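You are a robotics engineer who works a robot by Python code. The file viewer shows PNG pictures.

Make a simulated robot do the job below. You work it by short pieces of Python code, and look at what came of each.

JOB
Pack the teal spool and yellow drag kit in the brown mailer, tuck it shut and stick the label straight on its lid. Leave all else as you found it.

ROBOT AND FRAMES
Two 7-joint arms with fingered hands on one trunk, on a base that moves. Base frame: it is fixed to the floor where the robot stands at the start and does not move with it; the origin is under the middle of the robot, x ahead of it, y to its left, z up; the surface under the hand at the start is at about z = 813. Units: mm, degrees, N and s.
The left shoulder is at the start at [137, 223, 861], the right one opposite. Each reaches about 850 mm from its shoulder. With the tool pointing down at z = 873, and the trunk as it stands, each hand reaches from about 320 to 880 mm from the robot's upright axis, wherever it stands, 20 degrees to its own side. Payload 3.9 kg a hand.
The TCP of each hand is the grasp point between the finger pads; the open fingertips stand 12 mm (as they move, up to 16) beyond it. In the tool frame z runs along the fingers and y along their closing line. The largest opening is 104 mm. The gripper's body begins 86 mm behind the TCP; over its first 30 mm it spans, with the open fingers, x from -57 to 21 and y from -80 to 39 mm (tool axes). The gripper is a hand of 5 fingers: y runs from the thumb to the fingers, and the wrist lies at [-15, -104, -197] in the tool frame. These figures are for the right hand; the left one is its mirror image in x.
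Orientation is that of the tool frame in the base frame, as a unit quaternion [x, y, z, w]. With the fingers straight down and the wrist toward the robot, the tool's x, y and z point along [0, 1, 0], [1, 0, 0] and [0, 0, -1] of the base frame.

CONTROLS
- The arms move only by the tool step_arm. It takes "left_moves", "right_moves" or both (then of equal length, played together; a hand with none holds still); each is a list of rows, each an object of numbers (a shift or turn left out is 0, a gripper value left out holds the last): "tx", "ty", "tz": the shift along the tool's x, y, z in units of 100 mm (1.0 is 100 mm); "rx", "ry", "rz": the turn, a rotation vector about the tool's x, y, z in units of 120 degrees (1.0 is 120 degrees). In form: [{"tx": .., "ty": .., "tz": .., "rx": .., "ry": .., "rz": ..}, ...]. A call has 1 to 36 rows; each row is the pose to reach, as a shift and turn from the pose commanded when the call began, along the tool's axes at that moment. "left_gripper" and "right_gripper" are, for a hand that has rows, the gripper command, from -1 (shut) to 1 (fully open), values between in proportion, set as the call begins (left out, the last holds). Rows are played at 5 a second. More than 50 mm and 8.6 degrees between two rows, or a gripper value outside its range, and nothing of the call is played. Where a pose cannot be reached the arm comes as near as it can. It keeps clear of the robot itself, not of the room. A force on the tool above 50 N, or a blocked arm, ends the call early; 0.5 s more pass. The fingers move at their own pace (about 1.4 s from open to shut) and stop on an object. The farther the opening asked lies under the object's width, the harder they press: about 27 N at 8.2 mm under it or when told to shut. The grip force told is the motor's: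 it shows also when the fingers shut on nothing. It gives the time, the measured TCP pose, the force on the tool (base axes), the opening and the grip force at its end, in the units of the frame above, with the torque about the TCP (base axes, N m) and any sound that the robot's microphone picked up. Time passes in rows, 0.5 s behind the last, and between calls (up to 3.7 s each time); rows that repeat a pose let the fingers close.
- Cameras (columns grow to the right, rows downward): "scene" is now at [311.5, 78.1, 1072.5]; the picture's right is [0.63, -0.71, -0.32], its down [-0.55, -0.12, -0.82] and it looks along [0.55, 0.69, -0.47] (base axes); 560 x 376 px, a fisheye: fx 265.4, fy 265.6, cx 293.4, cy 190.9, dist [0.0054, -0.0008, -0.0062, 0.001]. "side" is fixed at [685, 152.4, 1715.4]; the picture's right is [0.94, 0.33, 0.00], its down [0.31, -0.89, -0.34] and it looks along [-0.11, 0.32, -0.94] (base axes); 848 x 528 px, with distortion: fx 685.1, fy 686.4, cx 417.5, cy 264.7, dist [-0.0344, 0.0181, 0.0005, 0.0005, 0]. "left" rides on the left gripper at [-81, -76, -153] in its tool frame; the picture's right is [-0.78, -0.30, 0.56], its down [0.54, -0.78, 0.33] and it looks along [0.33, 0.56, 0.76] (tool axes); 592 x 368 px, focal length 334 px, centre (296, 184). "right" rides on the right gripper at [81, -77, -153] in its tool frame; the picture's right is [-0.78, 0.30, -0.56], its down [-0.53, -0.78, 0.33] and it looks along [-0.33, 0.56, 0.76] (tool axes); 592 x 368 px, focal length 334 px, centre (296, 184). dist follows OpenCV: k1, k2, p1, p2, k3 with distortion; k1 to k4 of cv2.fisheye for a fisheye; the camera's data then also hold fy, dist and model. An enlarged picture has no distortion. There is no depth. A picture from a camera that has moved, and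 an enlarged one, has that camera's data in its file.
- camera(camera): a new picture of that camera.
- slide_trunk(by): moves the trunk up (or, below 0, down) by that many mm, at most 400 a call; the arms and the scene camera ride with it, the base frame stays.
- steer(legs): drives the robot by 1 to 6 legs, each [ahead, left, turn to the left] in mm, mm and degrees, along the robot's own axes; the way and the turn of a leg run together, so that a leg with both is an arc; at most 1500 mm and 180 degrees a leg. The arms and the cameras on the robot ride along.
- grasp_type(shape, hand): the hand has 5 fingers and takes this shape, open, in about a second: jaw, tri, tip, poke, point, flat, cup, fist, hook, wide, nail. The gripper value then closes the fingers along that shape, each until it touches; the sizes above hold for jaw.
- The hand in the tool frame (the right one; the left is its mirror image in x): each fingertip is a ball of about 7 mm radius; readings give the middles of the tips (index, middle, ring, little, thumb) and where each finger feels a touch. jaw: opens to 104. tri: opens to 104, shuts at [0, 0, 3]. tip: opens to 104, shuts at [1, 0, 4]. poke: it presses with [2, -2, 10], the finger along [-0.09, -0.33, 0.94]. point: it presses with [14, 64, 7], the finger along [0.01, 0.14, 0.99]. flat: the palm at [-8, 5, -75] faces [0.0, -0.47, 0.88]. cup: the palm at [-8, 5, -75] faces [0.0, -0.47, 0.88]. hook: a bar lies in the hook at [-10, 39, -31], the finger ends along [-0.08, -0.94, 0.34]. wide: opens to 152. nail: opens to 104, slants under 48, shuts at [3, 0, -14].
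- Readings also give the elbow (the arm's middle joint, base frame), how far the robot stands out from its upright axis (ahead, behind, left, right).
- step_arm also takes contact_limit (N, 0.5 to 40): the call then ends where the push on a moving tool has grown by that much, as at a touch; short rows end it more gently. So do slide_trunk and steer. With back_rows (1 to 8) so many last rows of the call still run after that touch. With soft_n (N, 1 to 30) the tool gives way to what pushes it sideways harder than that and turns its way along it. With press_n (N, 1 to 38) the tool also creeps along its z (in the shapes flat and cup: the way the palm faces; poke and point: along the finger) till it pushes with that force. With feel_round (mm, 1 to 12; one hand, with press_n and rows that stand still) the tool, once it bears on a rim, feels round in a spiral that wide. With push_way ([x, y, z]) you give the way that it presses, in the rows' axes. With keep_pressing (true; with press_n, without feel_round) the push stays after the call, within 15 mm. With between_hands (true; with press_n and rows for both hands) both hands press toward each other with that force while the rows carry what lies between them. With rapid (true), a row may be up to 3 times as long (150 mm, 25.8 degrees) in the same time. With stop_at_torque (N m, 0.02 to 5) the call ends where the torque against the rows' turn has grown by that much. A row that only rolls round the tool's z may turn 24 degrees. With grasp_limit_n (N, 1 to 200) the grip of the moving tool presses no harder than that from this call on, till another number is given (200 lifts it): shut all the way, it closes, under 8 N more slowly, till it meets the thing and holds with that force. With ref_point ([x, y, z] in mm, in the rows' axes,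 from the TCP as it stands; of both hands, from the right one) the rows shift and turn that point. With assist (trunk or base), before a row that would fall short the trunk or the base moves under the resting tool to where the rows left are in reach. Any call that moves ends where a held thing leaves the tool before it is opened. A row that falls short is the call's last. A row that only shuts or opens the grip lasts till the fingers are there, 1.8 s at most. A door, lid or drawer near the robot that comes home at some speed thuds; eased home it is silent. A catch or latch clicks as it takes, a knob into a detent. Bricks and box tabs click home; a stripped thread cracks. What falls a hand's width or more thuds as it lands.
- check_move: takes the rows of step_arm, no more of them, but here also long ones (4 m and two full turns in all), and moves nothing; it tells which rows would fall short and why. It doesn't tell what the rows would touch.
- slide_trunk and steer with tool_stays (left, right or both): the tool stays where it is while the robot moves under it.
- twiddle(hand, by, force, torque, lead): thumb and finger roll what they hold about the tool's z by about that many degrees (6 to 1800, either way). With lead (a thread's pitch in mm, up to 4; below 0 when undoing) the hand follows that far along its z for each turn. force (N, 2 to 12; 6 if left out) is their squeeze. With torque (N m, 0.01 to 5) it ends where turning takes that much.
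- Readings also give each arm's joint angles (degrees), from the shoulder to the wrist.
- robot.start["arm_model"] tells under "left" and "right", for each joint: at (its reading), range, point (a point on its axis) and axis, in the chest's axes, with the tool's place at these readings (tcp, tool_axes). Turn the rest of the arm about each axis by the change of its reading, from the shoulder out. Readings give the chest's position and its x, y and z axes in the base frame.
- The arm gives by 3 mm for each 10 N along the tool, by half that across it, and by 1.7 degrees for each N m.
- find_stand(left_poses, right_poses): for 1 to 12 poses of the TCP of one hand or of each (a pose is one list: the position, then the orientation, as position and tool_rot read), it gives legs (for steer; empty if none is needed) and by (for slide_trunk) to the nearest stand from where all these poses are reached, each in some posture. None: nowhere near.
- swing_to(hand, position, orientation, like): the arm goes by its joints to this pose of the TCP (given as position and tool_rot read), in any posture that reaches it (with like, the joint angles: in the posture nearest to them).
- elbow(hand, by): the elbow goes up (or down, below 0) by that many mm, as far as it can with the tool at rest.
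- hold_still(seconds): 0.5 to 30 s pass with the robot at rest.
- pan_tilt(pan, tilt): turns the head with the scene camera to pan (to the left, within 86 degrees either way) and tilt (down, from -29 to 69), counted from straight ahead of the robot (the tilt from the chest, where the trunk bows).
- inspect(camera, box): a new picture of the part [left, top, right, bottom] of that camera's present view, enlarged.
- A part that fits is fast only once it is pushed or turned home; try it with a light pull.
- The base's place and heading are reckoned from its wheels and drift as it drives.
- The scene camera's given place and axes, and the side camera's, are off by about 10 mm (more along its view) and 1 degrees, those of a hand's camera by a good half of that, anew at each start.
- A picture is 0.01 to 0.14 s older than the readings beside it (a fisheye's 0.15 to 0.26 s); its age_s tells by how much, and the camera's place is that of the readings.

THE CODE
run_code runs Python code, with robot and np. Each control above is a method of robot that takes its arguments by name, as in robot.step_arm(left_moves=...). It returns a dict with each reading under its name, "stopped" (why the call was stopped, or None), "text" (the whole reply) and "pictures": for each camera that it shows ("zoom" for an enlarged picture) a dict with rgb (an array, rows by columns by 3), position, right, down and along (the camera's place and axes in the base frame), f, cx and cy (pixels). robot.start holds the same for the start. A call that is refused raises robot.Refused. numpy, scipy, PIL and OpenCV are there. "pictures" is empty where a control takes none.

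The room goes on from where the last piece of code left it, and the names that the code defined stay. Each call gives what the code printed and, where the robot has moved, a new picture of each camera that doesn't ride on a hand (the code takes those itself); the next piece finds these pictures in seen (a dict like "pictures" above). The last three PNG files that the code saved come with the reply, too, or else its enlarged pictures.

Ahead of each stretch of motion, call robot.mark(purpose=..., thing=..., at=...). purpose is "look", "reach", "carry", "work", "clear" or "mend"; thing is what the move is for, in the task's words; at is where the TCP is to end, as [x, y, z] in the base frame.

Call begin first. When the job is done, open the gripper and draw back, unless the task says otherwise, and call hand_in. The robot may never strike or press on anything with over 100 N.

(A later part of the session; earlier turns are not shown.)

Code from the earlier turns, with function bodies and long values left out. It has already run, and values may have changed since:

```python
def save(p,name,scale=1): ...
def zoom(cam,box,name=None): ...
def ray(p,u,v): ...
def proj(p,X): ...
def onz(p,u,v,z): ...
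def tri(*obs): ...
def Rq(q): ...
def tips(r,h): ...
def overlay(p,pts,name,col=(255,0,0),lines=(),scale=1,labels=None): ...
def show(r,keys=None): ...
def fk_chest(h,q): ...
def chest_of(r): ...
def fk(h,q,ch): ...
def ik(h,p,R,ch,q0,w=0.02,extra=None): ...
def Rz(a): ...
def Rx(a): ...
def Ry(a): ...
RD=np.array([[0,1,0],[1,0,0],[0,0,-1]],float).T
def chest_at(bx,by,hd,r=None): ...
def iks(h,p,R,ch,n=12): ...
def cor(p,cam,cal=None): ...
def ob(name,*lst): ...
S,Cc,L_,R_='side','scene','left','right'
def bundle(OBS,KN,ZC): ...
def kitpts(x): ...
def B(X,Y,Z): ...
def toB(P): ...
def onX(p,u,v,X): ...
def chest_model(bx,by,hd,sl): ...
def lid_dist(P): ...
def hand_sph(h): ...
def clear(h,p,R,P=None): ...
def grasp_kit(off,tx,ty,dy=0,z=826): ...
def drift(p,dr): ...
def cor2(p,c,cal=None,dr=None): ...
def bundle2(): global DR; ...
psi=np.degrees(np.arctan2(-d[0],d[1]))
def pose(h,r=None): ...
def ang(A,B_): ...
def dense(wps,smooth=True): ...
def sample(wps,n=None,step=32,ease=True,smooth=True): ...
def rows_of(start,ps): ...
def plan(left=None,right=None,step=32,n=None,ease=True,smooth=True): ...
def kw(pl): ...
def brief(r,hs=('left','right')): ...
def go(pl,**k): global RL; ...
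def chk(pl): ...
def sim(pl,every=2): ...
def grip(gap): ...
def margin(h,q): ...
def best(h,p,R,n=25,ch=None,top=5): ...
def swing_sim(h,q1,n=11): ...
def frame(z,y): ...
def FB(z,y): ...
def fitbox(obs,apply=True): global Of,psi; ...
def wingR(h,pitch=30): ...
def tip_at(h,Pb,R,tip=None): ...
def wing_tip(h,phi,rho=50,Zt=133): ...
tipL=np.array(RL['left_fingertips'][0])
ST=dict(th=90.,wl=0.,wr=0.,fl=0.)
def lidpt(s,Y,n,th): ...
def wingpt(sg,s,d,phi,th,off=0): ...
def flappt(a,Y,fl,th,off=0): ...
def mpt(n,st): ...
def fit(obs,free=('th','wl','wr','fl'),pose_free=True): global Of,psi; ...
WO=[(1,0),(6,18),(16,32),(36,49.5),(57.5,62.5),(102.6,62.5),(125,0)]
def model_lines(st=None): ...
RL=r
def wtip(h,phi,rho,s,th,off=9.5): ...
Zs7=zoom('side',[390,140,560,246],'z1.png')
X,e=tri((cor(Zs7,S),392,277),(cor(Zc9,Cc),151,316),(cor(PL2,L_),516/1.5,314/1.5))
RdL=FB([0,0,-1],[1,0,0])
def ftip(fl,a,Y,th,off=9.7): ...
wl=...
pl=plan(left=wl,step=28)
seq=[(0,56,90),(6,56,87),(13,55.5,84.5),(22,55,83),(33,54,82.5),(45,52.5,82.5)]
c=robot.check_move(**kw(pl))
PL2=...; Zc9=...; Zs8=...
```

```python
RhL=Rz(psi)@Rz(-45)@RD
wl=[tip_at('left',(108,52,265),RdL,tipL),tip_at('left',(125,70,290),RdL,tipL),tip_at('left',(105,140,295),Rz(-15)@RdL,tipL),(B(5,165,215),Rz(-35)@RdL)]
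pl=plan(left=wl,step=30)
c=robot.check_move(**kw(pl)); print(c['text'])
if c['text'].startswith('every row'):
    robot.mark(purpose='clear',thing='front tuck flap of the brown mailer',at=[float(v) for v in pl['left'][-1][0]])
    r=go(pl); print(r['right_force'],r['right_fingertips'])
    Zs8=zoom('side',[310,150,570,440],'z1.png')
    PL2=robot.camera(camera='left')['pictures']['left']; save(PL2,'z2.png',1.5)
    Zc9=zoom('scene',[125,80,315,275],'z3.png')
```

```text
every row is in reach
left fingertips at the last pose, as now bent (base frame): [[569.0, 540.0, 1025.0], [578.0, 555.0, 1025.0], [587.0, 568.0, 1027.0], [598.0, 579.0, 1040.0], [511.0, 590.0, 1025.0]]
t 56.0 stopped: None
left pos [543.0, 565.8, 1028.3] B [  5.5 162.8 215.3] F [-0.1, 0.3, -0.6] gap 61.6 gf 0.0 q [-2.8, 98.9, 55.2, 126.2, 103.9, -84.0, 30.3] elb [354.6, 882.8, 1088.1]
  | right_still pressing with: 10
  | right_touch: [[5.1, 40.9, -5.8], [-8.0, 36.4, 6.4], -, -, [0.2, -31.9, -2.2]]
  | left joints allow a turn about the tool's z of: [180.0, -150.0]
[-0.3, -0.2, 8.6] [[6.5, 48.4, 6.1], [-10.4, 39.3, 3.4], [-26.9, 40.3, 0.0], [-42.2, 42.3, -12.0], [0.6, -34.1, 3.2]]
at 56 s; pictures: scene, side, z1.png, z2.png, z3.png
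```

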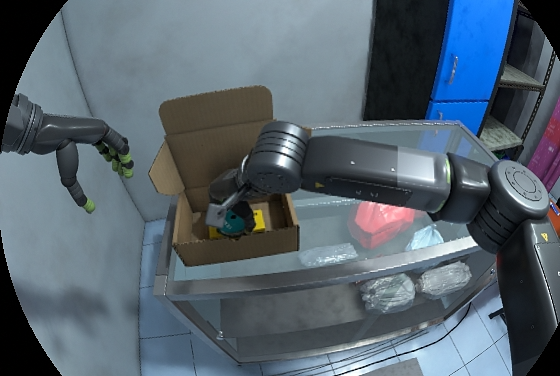

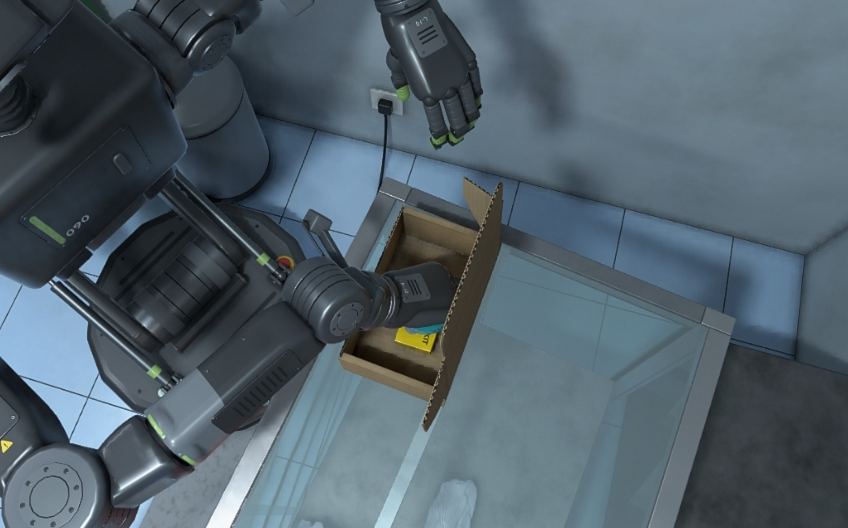

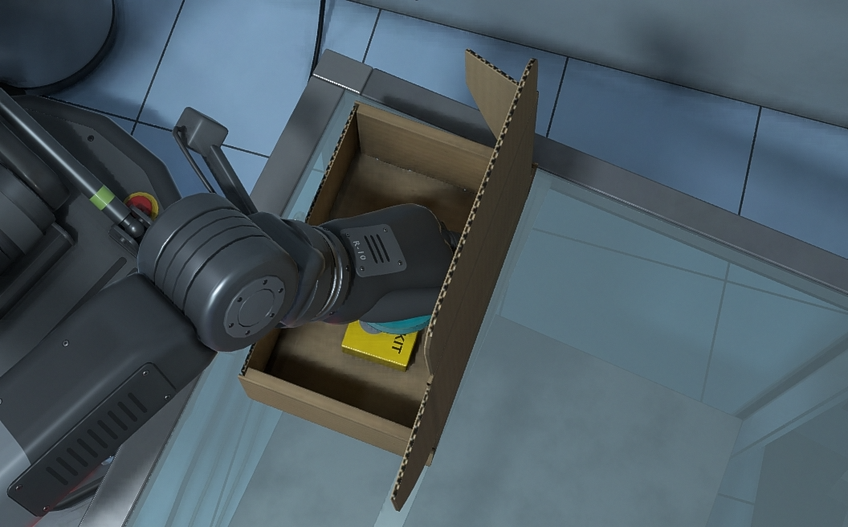

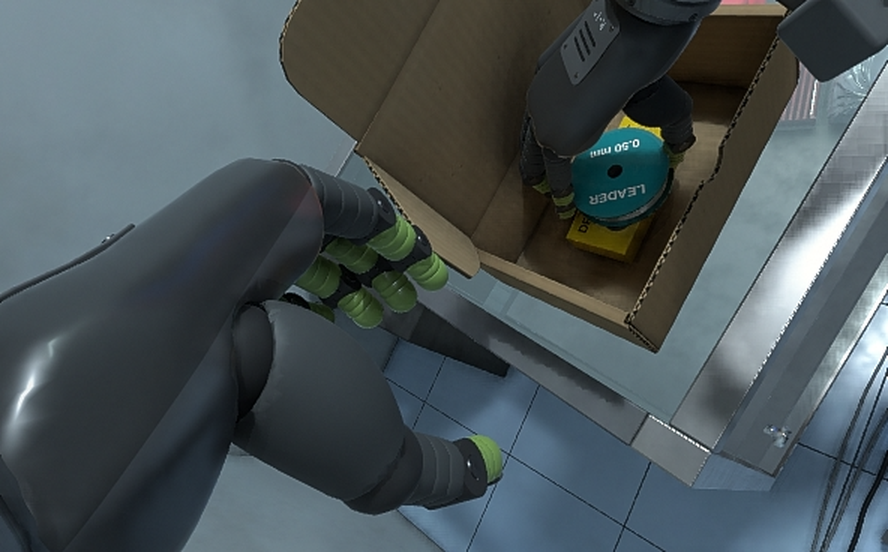

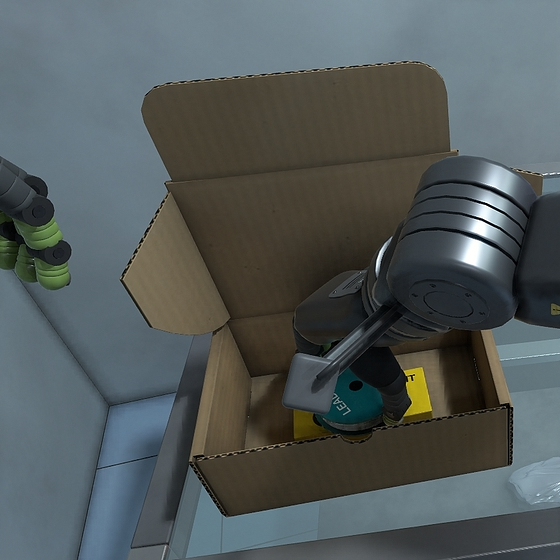

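```python
fit([('FLT',S,Zs8,356,102),('FRT',S,Zs8,240,376),('BRB',S,Zs8,430,464),('WLT',S,Zs8,468,50),('LRT',S,Zs8,430,380),('FLT',Cc,Zc9,190,463),('FRT',Cc,Zc9,512,404),('WLT',Cc,Zc9,122,279),('WLB',Cc,Zc9,152,327),('LLT',Cc,Zc9,165,183),('LRT',Cc,Zc9,457,151),('FTL',Cc,Zc9,163,84),('FTR',Cc,Zc9,416,61)],free=('th','wl','fl'))
pR,RR_=pose('right'); pL,RL_=pose('left')
print('hub',toB(onz(cor(PL2,L_),614/1.5,171/1.5,813+40)))
t=pR+Rz(psi)@[-3,6,1.5]
pl={'right':[(pR+(t-pR)*k/3,RR_) for k in (1,2,3,3,3)],'left':sample([(pL,RL_),(B(10,150,190),RhL)],n=5)}
robot.mark(purpose='clear',thing='teal spool',at=[float(v) for v in t])
r=go(pl,right_gripper=grip(96),left_gripper=grip(2)); print(r['right_fingertips'],r['left_fingertips'])
PR2=robot.camera(camera='right')['pictures']['right']; save(PR2,'z1.png',1.5)
PL2=robot.camera(camera='left')['pictures']['left']; save(PL2,'z2.png',1.5)
```

```text
box [534.5 403.2  -0.9] moved [-0.1  0.1  0.1] {'th': 84.6, 'wl': 62.7, 'wr': 1.6, 'fl': -0.7} res [1.4 0.7 2.4 0.4 2.  0.5 1.3 0.8 0.2 0.6 0.6 0.3 0.2]
hub [75.6  2.5 40. ]
t 57.6 stopped: None
right pos [603.6, 407.1, 842.4] B [69.1  5.  29.4] F [-0.4, 0.2, -0.3] gap 95.9 gf 0.1 q [103.4, 3.3, -89.9, 88.1, -107.2, 55.4, -152.5] elb [375.9, 62.1, 1035.9]
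left pos [545.8, 554.4, 1002.8] B [  8.9 151.3 189.8] F [-0.4, -0.2, 0.3] gap 17.5 gf 0.0 q [-5.8, 97.3, 53.0, 126.8, 105.7, -78.1, 19.8] elb [359.7, 884.4, 1078.0]
  | right_touch: [-, -, -, [-46.6, 59.1, -14.7], -]
  | left joints allow a turn about the tool's z of: [180.0, -150.0]
  | right joints allow a turn about the tool's z of: [90.0, -10.0]
[[6.2, 58.7, 2.7], [-11.3, 54.5, 3.9], [-26.5, 56.2, 0.7], [-42.6, 52.5, -17.0], [0.4, -56.8, 3.1]] [[-6.0, 16.1, 3.7], [11.2, 12.7, 4.3], [28.6, 14.9, 0.5], [42.6, 20.4, -12.7], [0.3, -20.8, 3.2]]
at 58 s; pictures: scene, side, z1.png, z2.png
```

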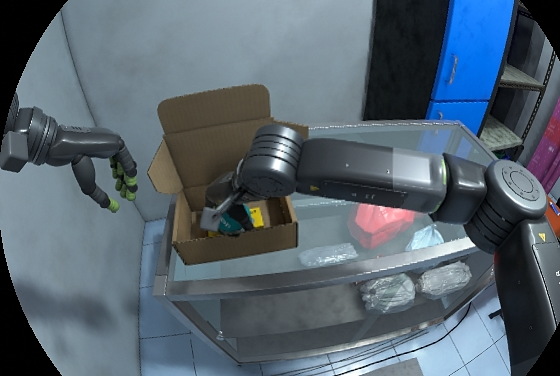

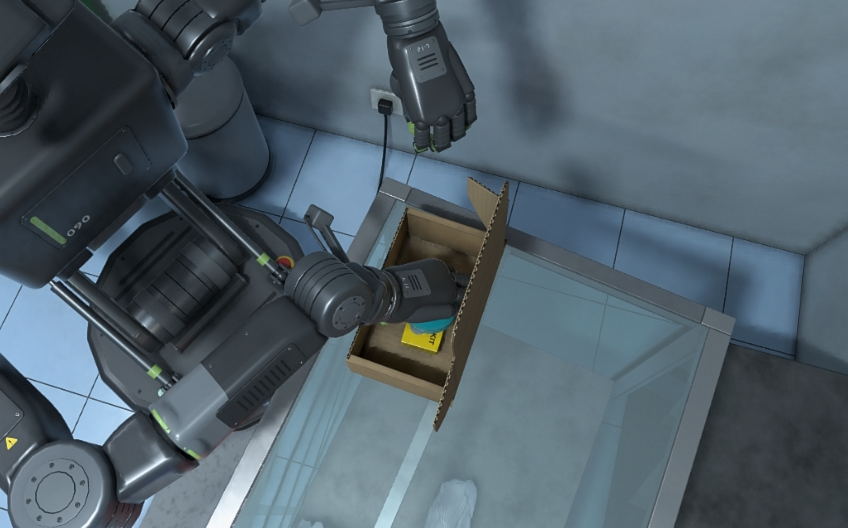

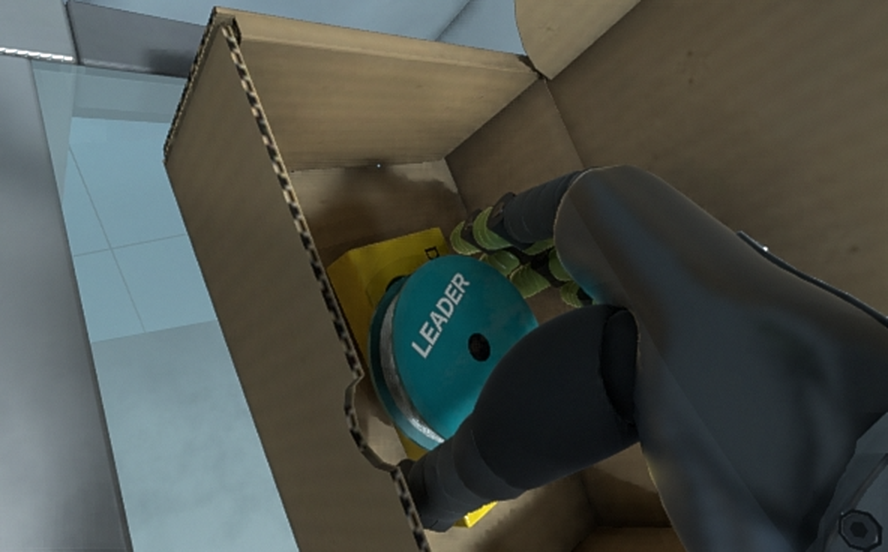

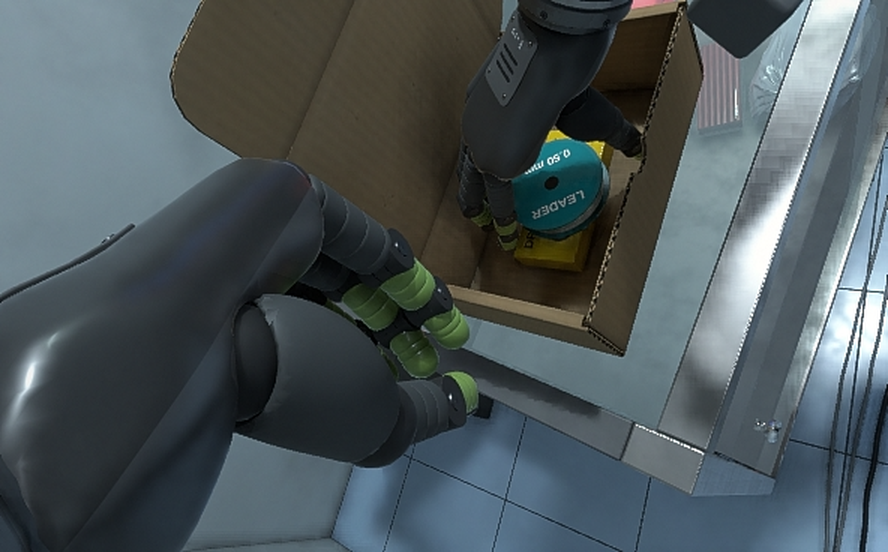

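```python
Zs8=zoom('side',[310,150,570,440],'z1.png'); Zc9=zoom('scene',[125,80,315,275],'z2.png')
hub,e=tri((cor(PR2,R_),479/1.5,347/1.5),(cor(PL2,L_),552/1.5,183/1.5)); print('hub',hub,e)
T=tips(RL,'right'); print(np.linalg.norm((T-hub)[:,:2],axis=1),T[:,2])
```

```text
hub [614.7 407.4 851.4] [0.3 0.3]
[52.1 46.4 51.5 55.6 65.5] [841.6 840.9 844.7 862.8 837.3]
at 58 s; pictures: z1.png, z2.png
```

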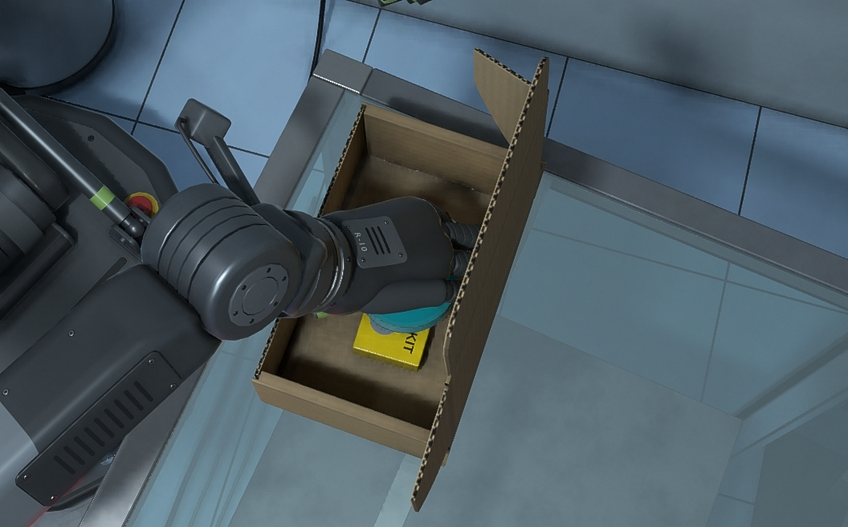

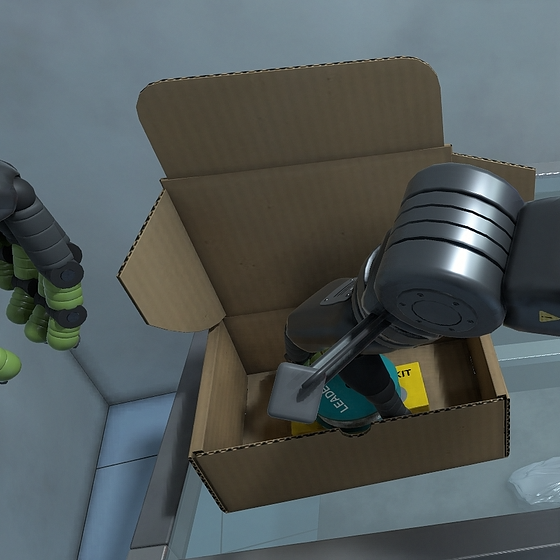

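```python
fit([('FLT',S,Zs8,364,104),('FRT',S,Zs8,253,380),('BRB',S,Zs8,445,465),('WLT',S,Zs8,476,49),('LRT',S,Zs8,447,381),('WRB',S,Zs8,415,511),('FLT',Cc,Zc9,190,457),('FRT',Cc,Zc9,509,397),('WLT',Cc,Zc9,118,276),('WLB',Cc,Zc9,148,323),('LLT',Cc,Zc9,161,179),('LRT',Cc,Zc9,451,146),('FTL',Cc,Zc9,159,81),('FTR',Cc,Zc9,408,57)])
print('hub',toB(hub)); hb=toB(hub)
pR,RR_=pose('right'); pL,RL_=pose('left'); b=toB(pR); print(b,toB(tips(RL,'right')))
RwR=wingR('right'); tipR=np.array(RL['right_fingertips'][0]); RhL=Rz(psi)@Rz(-45)@RD
wr=[(B(b[0],b[1]+2.5,b[2]+10),RR_),(B(b[0]-1,b[1]+3,b[2]+26),RR_),(B(b[0]-12,b[1],b[2]+68),RR_),(B(38,-70,135),Rz(-18)@RR_),tip_at('right',(105,-165,150),wingR('right',58),tipR),tip_at('right',(135,-198,137),wingR('right',35),tipR),tip_at('right',(152,-182,133),RwR,tipR)]
pr=sample([(pR,RR_)]+wr,n=24)
wl=[(B(28,70,150),RhL),(B(48,8,120),RhL),(B(62,2,82),RhL),(B(hb[0]-1,hb[1]+1,62),RhL)]
plf=[(pL,RL_)]*9+sample([(pL,RL_)]+wl,n=15)
pl={'left':plf,'right':pr}
sim(pl,3)
def hands_gap(a,b_):
    A=[(a[0]+a[1]@x,r) for x,r in hand_sph('left')]; Bq=[(b_[0]+b_[1]@x,r) for x,r in hand_sph('right')]
    return min(np.linalg.norm(p-q)-r1-r2 for p,r1 in A for q,r2 in Bq)
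print([round(hands_gap(a,b_)) for a,b_ in zip(plf,pr)])
c=robot.check_move(**kw(pl)); print(c['text'])
```

```text
box [541.5 403.8   0.2] moved [7.  0.5 1.1] {'th': 84.5, 'wl': 61.9, 'wr': 2.1, 'fl': -0.3} res [2.3 1.  1.1 0.7 1.6 0.9 0.2 0.4 0.5 0.4 1.  0.7 0.5 1.2]
hub [73.2  3.5 38.4]
[62.2  3.2 29.4] [[101.5  47.3  28.6]
 [110.2  31.5  27.9]
 [121.5  21.4  31.7]
 [128.7   7.1  49.8]
 [ 20.1 -34.8  24.3]]
left 0 [ 545.8  554.4 1002.8] q [ -6.  97.  53. 126. 106. -78.  19.] e 0.0 elb [ 358.  884. 1073.] (70, 8, 230)
left 3 [ 545.8  554.4 1002.8] q [ -6.  97.  53. 126. 106. -78.  19.] e 0.0 elb [ 358.  884. 1073.] (70, 8, 230)
left 6 [ 545.8  554.4 1002.8] q [ -6.  97.  53. 126. 106. -78.  19.] e 0.0 elb [ 358.  884. 1073.] (70, 8, 230)
left 9 [547.4 548.4 999.8] q [ -7.  98.  52. 127. 105. -77.  20.] e 0.0 elb [ 360.  882. 1078.] (67, 8, 225)
left 12 [559.4 506.4 979. ] q [-13. 106.  50. 128. 101. -67.  27.] e 0.0 elb [ 378.  863. 1114.] (53, 8, 186)
left 15 [573.1 460.  957.4] q [-20. 116.  50. 127.  97. -57.  35.] e 0.0 elb [ 406.  829. 1151.] (39, 8, 150)
left 18 [587.7 413.7 936.2] q [-26. 126.  50. 123.  92. -50.  42.] e 0.0 elb [ 436.  785. 1177.] (25, 8, 120)
left 21 [605.6 406.1 890.2] q [-33. 128.  48. 122.  84. -44.  46.] e 0.0 elb [ 456.  770. 1165.] (7, 8, 95)
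left 23 [613.7 408.4 875. ] q [-35. 128.  47. 121.  81. -43.  46.] e 0.0 elb [ 461.  769. 1159.] (-1, 8, 87)
right 0 [603.6 409.5 851.2] q [ 104.    2.  -89.   87. -106.   56. -153.] e 0.0 elb [ 379.   64. 1039.] (10, 8, 110)
right 3 [591.  406.5 912.3] q [ 110.    4.  -85.   89. -101.   61. -152.] e 0.0 elb [ 374.   59. 1073.] (23, 8, 125)
right 6 [580.4 348.8 944.3] q [ 115.   11.  -84.   97. -103.   68. -138.] e 0.0 elb [ 351.   21. 1099.] (36, 8, 161)
right 9 [580.2 303.8 953.8] q [ 113.   20.  -82.  100. -102.   67. -131.] e 0.0 elb [ 328.  -21. 1089.] (40, 8, 180)
right 12 [582.6 268.3 959.3] q [ 109.   27.  -79.  101.  -99.   64. -127.] e 0.0 elb [ 302.  -56. 1068.] (43, 8, 205)
right 15 [586.7 239.3 961.9] q [ 105.   34.  -77.  101.  -96.   60. -122.] e 0.0 elb [ 278.  -81. 1048.] (62, 8, 221)
right 18 [596.1 214.2 957.9] q [  98.   39.  -72.   99.  -88.   52. -126.] e 0.0 elb [ 255.  -99. 1014.] (77, 8, 232)
right 21 [619.3 200.4 946.1] q [  88.   39.  -67.   91.  -77.   46. -138.] e 0.0 elb [251. -98. 971.] (81, 8, 233)
right 23 [635.3 216.6 942. ] q [  86.   35.  -66.   88.  -75.   43. -139.] e 0.0 elb [264. -85. 957.] (65, 8, 213)
[129, 121, 117, 115, 120, 125, 134, 143, 160, 171, 175, 177, 179, 181, 183, 184, 184, 190, 195, 200, 203, 205, 198, 192]
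every row is in reach
left fingertips at the last pose, as now bent (base frame): [[615.0, 399.0, 871.0], [625.0, 413.0, 870.0], [637.0, 424.0, 876.0], [652.0, 429.0, 888.0], [605.0, 417.0, 871.0]]
right fingertips at the last pose, as now bent (base frame): [[693.0, 223.0, 946.0], [690.0, 215.0, 930.0], [691.0, 203.0, 918.0], [690.0, 180.0, 914.0], [579.0, 219.0, 940.0]]
at 58 s; pictures: scene, side
```

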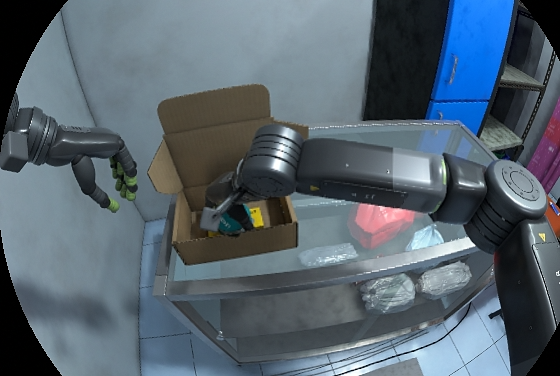

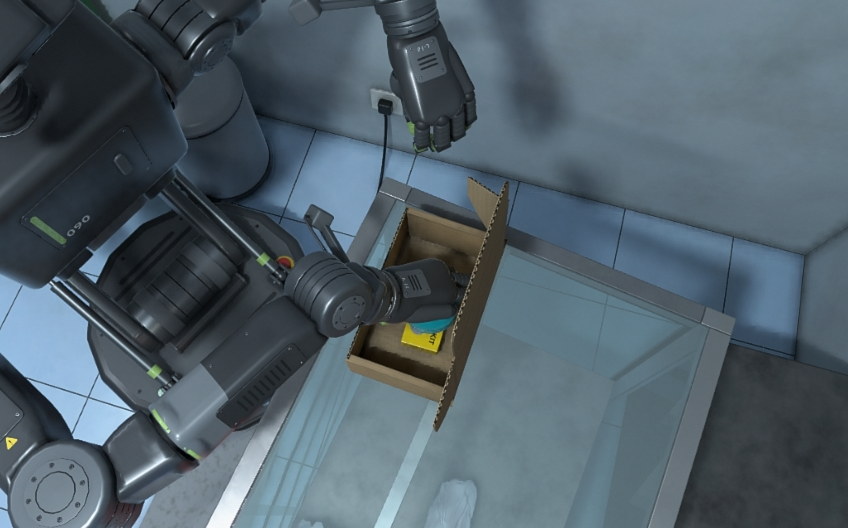

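```python
wr=[(B(b[0],b[1]+2.5,b[2]+10),RR_),(B(b[0]-1,b[1]+3,b[2]+26),RR_),(B(b[0]-6,b[1]+1,b[2]+66),RR_),(B(40,-70,137),Rz(-18)@RR_),tip_at('right',(105,-165,150),wingR('right',58),tipR),tip_at('right',(132,-198,137),wingR('right',35),tipR),tip_at('right',(149,-182,133),RwR,tipR)]
pr=sample([(pR,RR_)]+wr,n=21)
wl=[(B(26,70,150),RhL),(B(44,8,120),RhL),(B(58,2,82),RhL),(B(68,2,60),RhL)]
plf=[(pL,RL_)]*6+sample([(pL,RL_)]+wl,n=15)
pl={'left':plf,'right':pr}
print([round(hands_gap(a,b_)) for a,b_ in zip(plf,pr)])
c=robot.check_move(**kw(pl)); print(c['text'])
if c['text'].startswith('every row'):
    robot.mark(purpose='reach',thing='right side flap of the brown mailer',at=[float(v) for v in pr[-1][0]])
    r=go(pl); print(toB(tips(r,'left')),toB(tips(r,'right')))
    PL2=robot.camera(camera='left')['pictures']['left']; save(PL2,'z1.png',1.5)
    PR2=robot.camera(camera='right')['pictures']['right']; save(PR2,'z2.png',1.5)
    Zs8=zoom('side',[310,170,570,480]); overlay(cor(Zs8,'side'),list(tips(r,'right')),'z3.png',lines=model_lines())
```

```text
[129, 120, 114, 113, 123, 133, 137, 143, 147, 151, 157, 162, 166, 168, 173, 188, 195, 201, 205, 197, 190]
every row is in reach
left fingertips at the last pose, as now bent (base frame): [[610.0, 396.0, 869.0], [620.0, 410.0, 868.0], [633.0, 422.0, 874.0], [648.0, 427.0, 886.0], [601.0, 415.0, 869.0]]
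right fingertips at the last pose, as now bent (base frame): [[690.0, 222.0, 945.0], [687.0, 215.0, 930.0], [688.0, 203.0, 918.0], [687.0, 180.0, 914.0], [576.0, 219.0, 940.0]]
t 63.3 stopped: None
left pos [609.4, 407.6, 873.7] B [68.   3.7 60.7] F [-0.2, -0.3, 0.1] gap 0.0 gf 11.8 q [-36.8, 127.3, 48.4, 122.0, 79.3, -43.9, 48.0] elb [461.0, 775.0, 1158.6]
right pos [632.4, 216.4, 942.5] B [  90.4 -187.6  129.5] F [-0.4, -0.3, 0.2] gap 95.9 gf 0.0 q [86.0, 36.1, -66.2, 89.2, -75.1, 42.5, -139.3] elb [260.9, -87.0, 957.8]
  | left joints allow a turn about the tool's z of: [130.0, -80.0]
  | right joints allow a turn about the tool's z of: [120.0, -20.0]
[[ 65.2  -4.3  56.5]
 [ 76.7  10.7  57.7]
 [ 91.1  20.5  61.7]
 [101.8  29.3  72.6]
 [ 66.9   6.   58.8]] [[ 145.  -181.5  132.6]
 [ 144.9 -189.8  117.6]
 [ 146.6 -200.2  106.1]
 [ 144.4 -225.   101.2]
 [  33.6 -184.8  128.4]]
at 63 s; pictures: scene, side, z1.png, z2.png, z3.png
```

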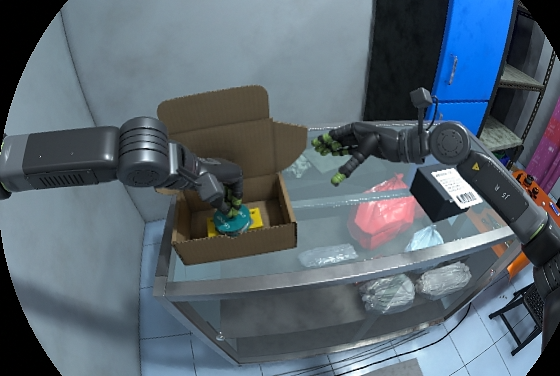

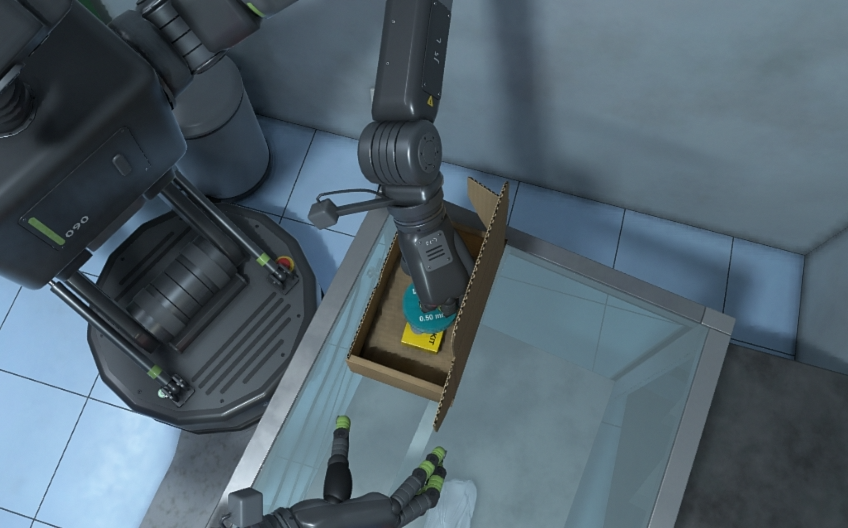

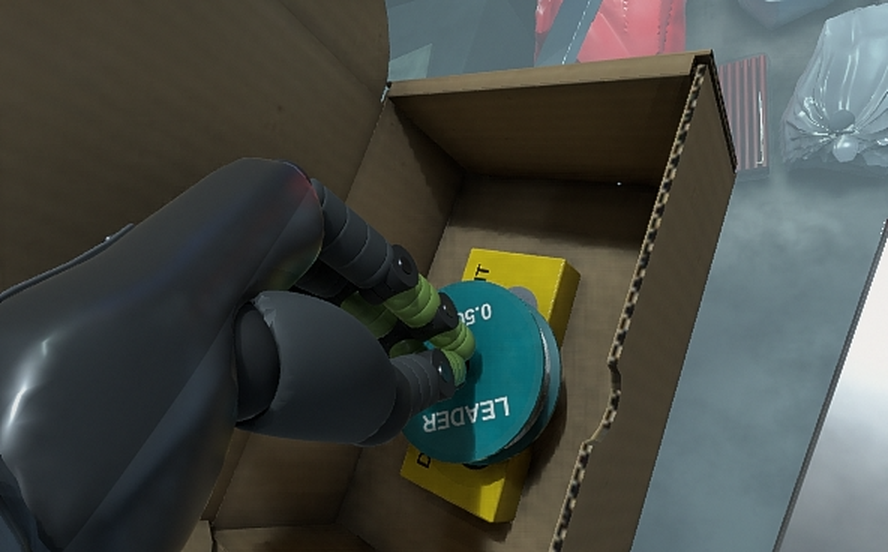

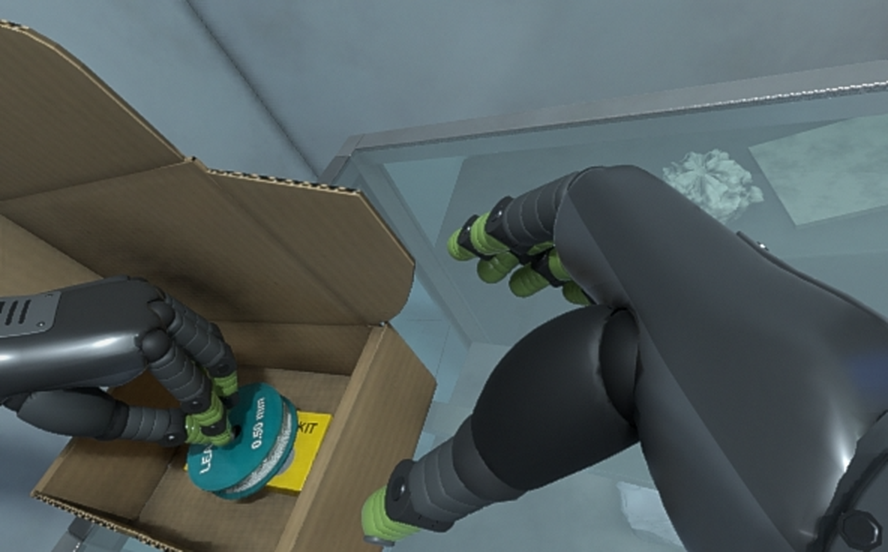

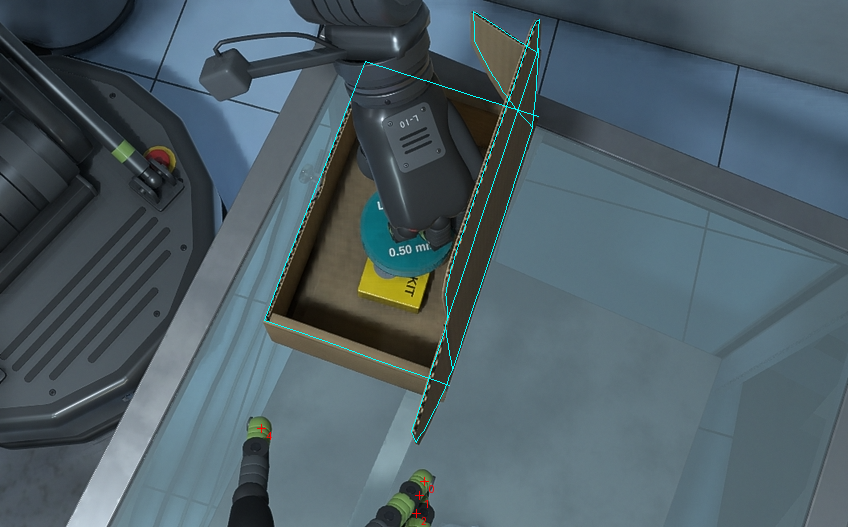

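```python
robot.mark(purpose='work',thing='brown mailer',at=[float(v) for v in B(68,3,50)])
r=robot.step_arm(left_moves=[{'tz':0.04},{'tz':0.07}]+[{'tz':0.07}]*5,press_n=11,keep_pressing=True); RL=r; brief(r,['left'])
if r['left_force'][2]>6:
    tipR=np.array(RL['right_fingertips'][0])
    seq=[(0,54,84.5),(5,54,82.5),(11,53.3,80),(20,52,79),(31,50.5,79),(43,48.8,79.5),(56,47,80.5)]
    ps=[tip_at('right',q,RwR,tipR) for q in [(147,-170,133),(146,-157,133)]+[wtip('right',f,rho,56,th) for f,rho,th in seq]]
    robot.mark(purpose='work',thing='right side flap of the brown mailer',at=[float(v) for v in ps[-1][0]])
    r=go({'right':ps}); print(toB(tips(r,'right'))[0],r['left_force'],r['right_fingertips'])
    PR2=robot.camera(camera='right')['pictures']['right']; save(PR2,'z2.png',1.5)
    Zs8=zoom('side',[310,170,570,480]); overlay(cor(Zs8,'side'),list(tips(r,'right')[:1]),'z3.png',lines=model_lines(dict(ST,wr=56,th=80.5)))
```

```text
t 65.0 stopped: None
left pos [610.5, 406.7, 865.1] B [69.1  2.8 52.1] F [0.0, 0.9, 11.7] gap 0.0 gf 11.7 q [-37.9, 127.3, 47.7, 122.2, 76.7, -42.5, 49.8] elb [465.0, 768.1, 1152.6]
  | left_mean force: [0.29, 1.16, 13.34]
  | left_still pressing with: 11
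  | right_mean force: [0.15, 0.05, -0.11]
  | left joints allow a turn about the tool's z of: [130.0, -80.0]
t 67.3 stopped: None
right pos [583.5, 266.8, 936.7] B [  41.7 -137.1  123.7] F [2.3, -1.1, 0.1] gap 96.9 gf 0.0 q [86.4, 39.5, -71.2, 104.9, -89.5, 35.3, -119.4] elb [243.0, -98.9, 962.8]
  | left_still pressing with: 11
  | right_touch: [[8.0, 47.1, 9.3], -, -, -, -]
  | right joints allow a turn about the tool's z of: [160.0, -30.0]
[  91.4 -130.2  126.7] [0.6, 1.0, 11.0] [[6.1, 49.6, 5.1], [-11.3, 54.5, 3.9], [-26.5, 56.2, 0.7], [-43.2, 53.9, -18.2], [0.0, -55.3, 3.9]]
at 67 s; pictures: scene, side, z2.png, z3.png
```

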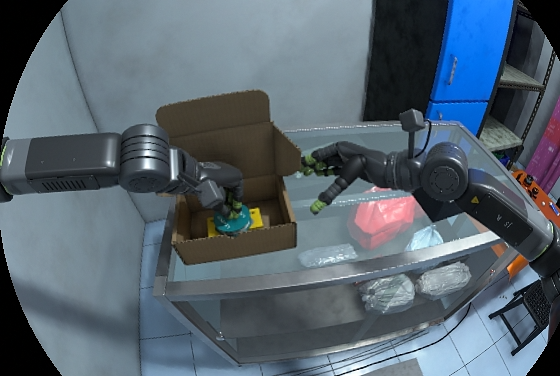

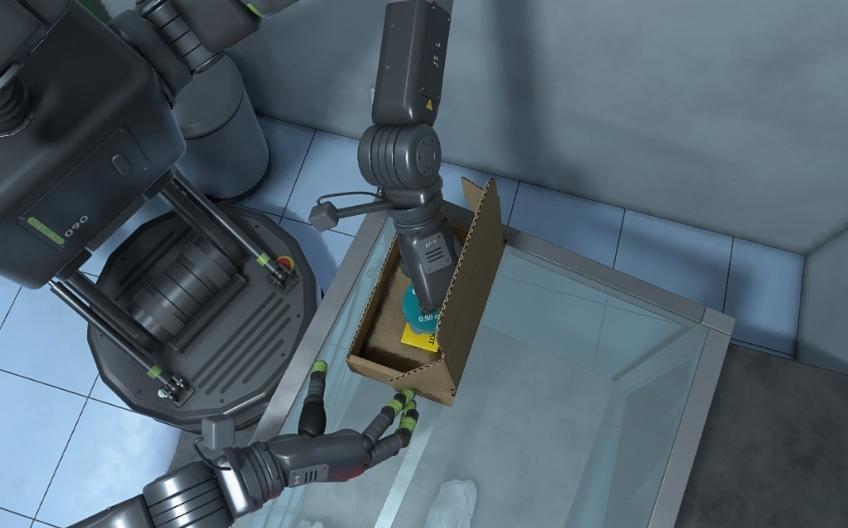

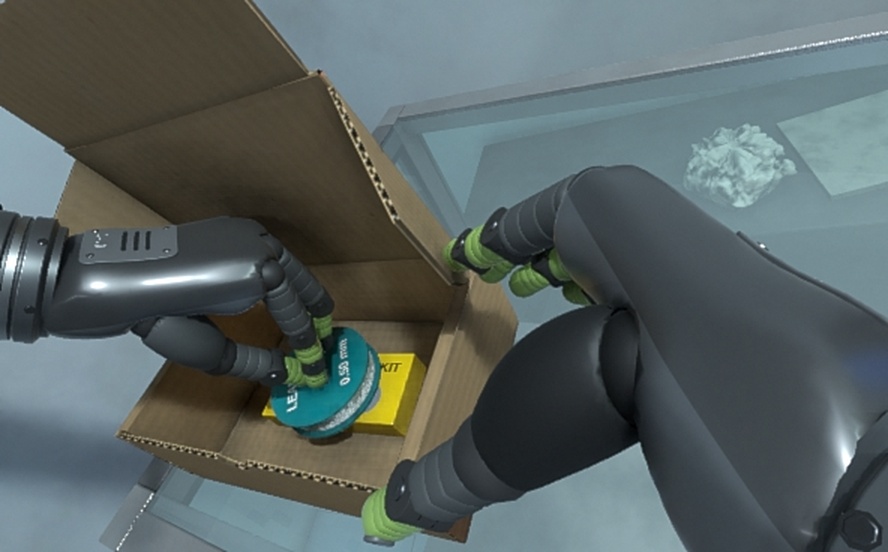

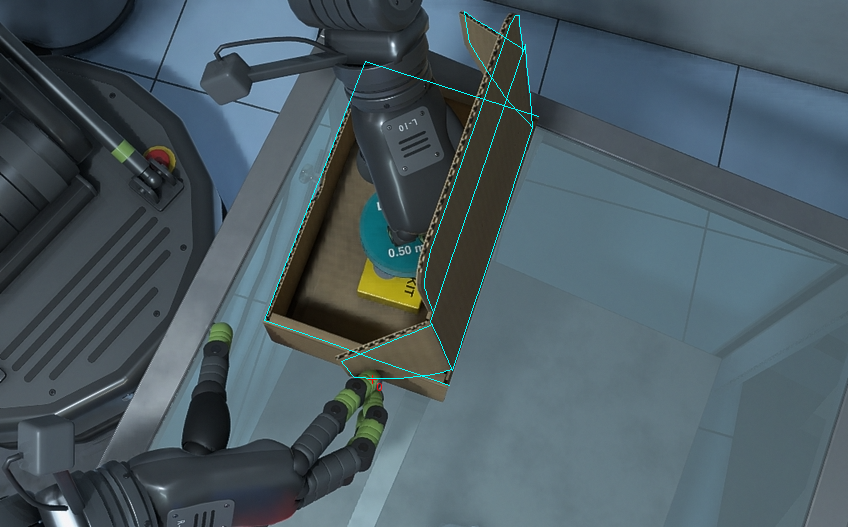

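```python
tipR=np.array(RL['right_fingertips'][0])
seq=[(72,46,81),(85,44.5,82),(98,43,83),(110,41.5,84),(122,40,85),(133,39,85.5),(135,39,85.5),(118,41,85),(100,43,84.5),(82,45.5,84),(65,48,84),(50,50,84)]
ps=[tip_at('right',wtip('right',f,rho,55.5,th),RwR,tipR) for f,rho,th in seq]
robot.mark(purpose='work',thing='right side flap of the brown mailer',at=[float(v) for v in ps[-1][0]])
r=go({'right':ps}); print(toB(tips(r,'right'))[0],r['left_force'],r['right_fingertips'])
PR2=robot.camera(camera='right')['pictures']['right']; save(PR2,'z1.png',1.5)
Zs8=zoom('side',[310,150,570,440],'z2.png'); Zc9=zoom('scene',[135,80,325,275],'z3.png')
```

```text
t 70.3 stopped: None
right pos [593.8, 256.8, 938.4] B [  52.  -147.1  125.4] F [-0.1, 0.0, 0.8] gap 97.0 gf 0.1 q [87.1, 38.4, -70.4, 100.9, -84.1, 37.1, -125.6] elb [247.3, -95.2, 963.5]
  | left_still pressing with: 11
  | right joints allow a turn about the tool's z of: [150.0, -20.0]
[ 108.1 -140.   128.5] [0.3, -0.1, 11.6] [[6.0, 56.2, 4.2], [-11.3, 54.5, 3.9], [-26.5, 56.2, 0.7], [-43.2, 53.9, -18.2], [0.0, -55.3, 3.9]]
at 70 s; pictures: scene, side, z1.png, z2.png, z3.png
```

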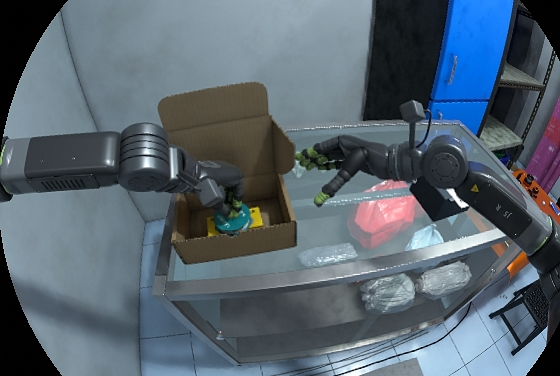

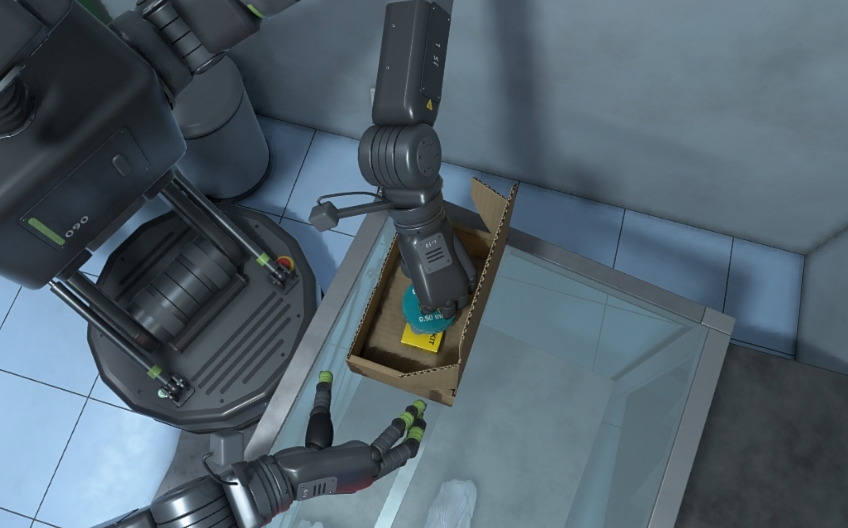

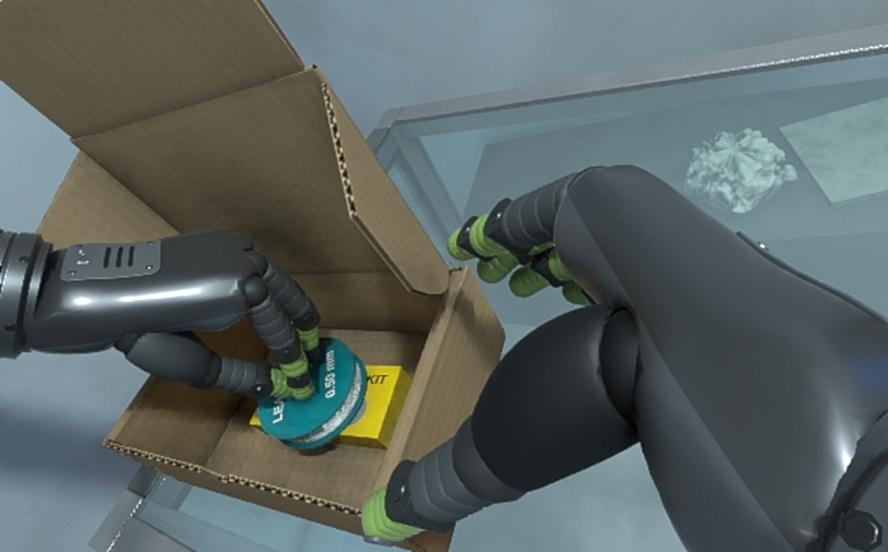

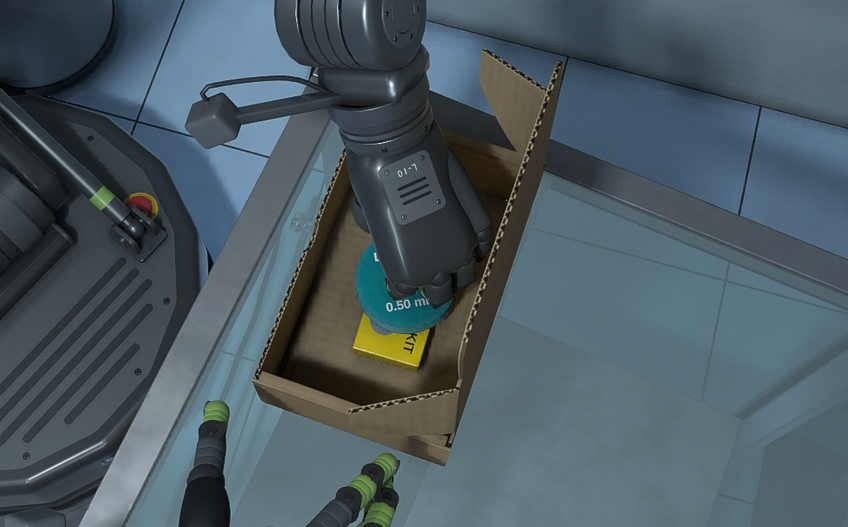

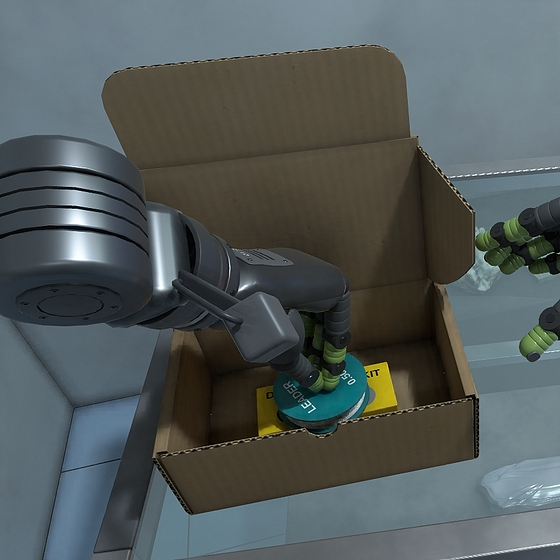

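```python
fit([('FRT',S,Zs8,253,380),('BRB',S,Zs8,445,465),('WLT',S,Zs8,484,50),('LRT',S,Zs8,459,385),('WRT',S,Zs8,349,411),('FLT',Cc,Zc9,153,459),('FRT',Cc,Zc9,478,395),('FLB',Cc,Zc9,190,514),('LRT',Cc,Zc9,417,137),('WRT',Cc,Zc9,474,211),('WRB',Cc,Zc9,474,263),('FTL',Cc,Zc9,121,71),('FTR',Cc,Zc9,373,45),('WRT',R_,PR2,353/1.5,216/1.5),('WRB',R_,PR2,411/1.5,291/1.5),('LRT',R_,PR2,314/1.5,66/1.5),('FLT',R_,PR2,103/1.5,444/1.5)])
RwL=wingR('left'); RwR=wingR('right')
tipL=np.array([-7.0,38.0,3.8]); tipR=np.array([6.2,38.0,4.0])
pL,RL_=pose('left'); pR,RR_=pose('right')
th=ST['th']; sW=104
endL=wtip('left',ST['wl']-12,35,sW,th); endR=wtip('right',ST['wr']-12,35,sW,th); print(endL,endR)
wl=[(B(64,3,75),RL_),(B(40,15,125),RL_),(B(10,100,160),FB([0,-.5,-.87],[.9,-.4,0])),tip_at('left',(62,175,180),wingR('left',38),tipL),tip_at('left',(105,165,182),RwL,tipL),tip_at('left',endL,RwL,tipL)]
plf=sample([(pL,RL_)]+wl,n=20)
pr=[(pR,RR_)]*8+sample([(pR,RR_),tip_at('right',(112,-146,160),RwR,tipR),tip_at('right',endR,RwR,tipR)],n=12)
pl={'left':plf,'right':pr}
def wing_clear(h,p,R,gap):
    sg=1 if h=='left' else -1; m=np.array([-sg,1,1.])
    pts=[np.array(v)*m for v in [(6,gap/2+7,4),(-11,gap/2+7,4),(-28,gap/2+7,0),(-43,gap/2+8,-13),(-11,58,-40),(-30,48,-40),(-45,35,-50),(-50,10,-90),(0,-gap/2-7,3)]]
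    W=np.array([wingpt(sg,s,d,ST['wl' if sg==1 else 'wr'],ST['th']) for s in range(0,126,6) for d in range(0,64,6) if d<=np.interp(s,[w[0] for w in WO],[w[1] for w in WO])+2])
    return round(min(np.linalg.norm(W-toB(p+R@q),axis=1).min() for q in pts)-9)
print([wing_clear('left',p,R,61) for p,R in plf],[wing_clear('right',p,R,96) for p,R in pr[8:]],[wing_clear('right',p,R,61) for p,R in pr[6:]])
c=robot.check_move(**kw(pl)); print(c['text'])
```

```text
box [541.5 404.4   0.1] moved [ 0.   0.7 -0. ] {'th': 87.6, 'wl': 63.5, 'wr': 65.0, 'fl': 1.9} res [1.6 1.5 0.3 1.  1.8 0.2 1.9 1.6 0.6 1.1 0.5 0.6 0.9 1.  1.1 0.8 0.6]
[113.7 127.2 180. ] [ 113.  -126.7  180. ]
[63, 64, 65, 64, 56, 48, 34, 21, 13, 11, 16, 22, 25, 32, 41, 46, 38, 34, 18, 8] [19, 22, 26, 28, 30, 31, 32, 30, 26, 21, 17, 15] [10, 10, 12, 15, 18, 21, 23, 24, 24, 22, 19, 14, 10, 8]
every row is in reach
left fingertips at the last pose, as now bent (base frame): [[620.0, 531.0, 988.0], [618.0, 540.0, 974.0], [620.0, 552.0, 961.0], [622.0, 569.0, 955.0], [613.0, 536.0, 983.0]]
right fingertips at the last pose, as now bent (base frame): [[674.0, 280.0, 992.0], [673.0, 271.0, 977.0], [674.0, 260.0, 966.0], [672.0, 236.0, 961.0], [563.0, 276.0, 988.0]]
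at 70 s; pictures: scene, side
```

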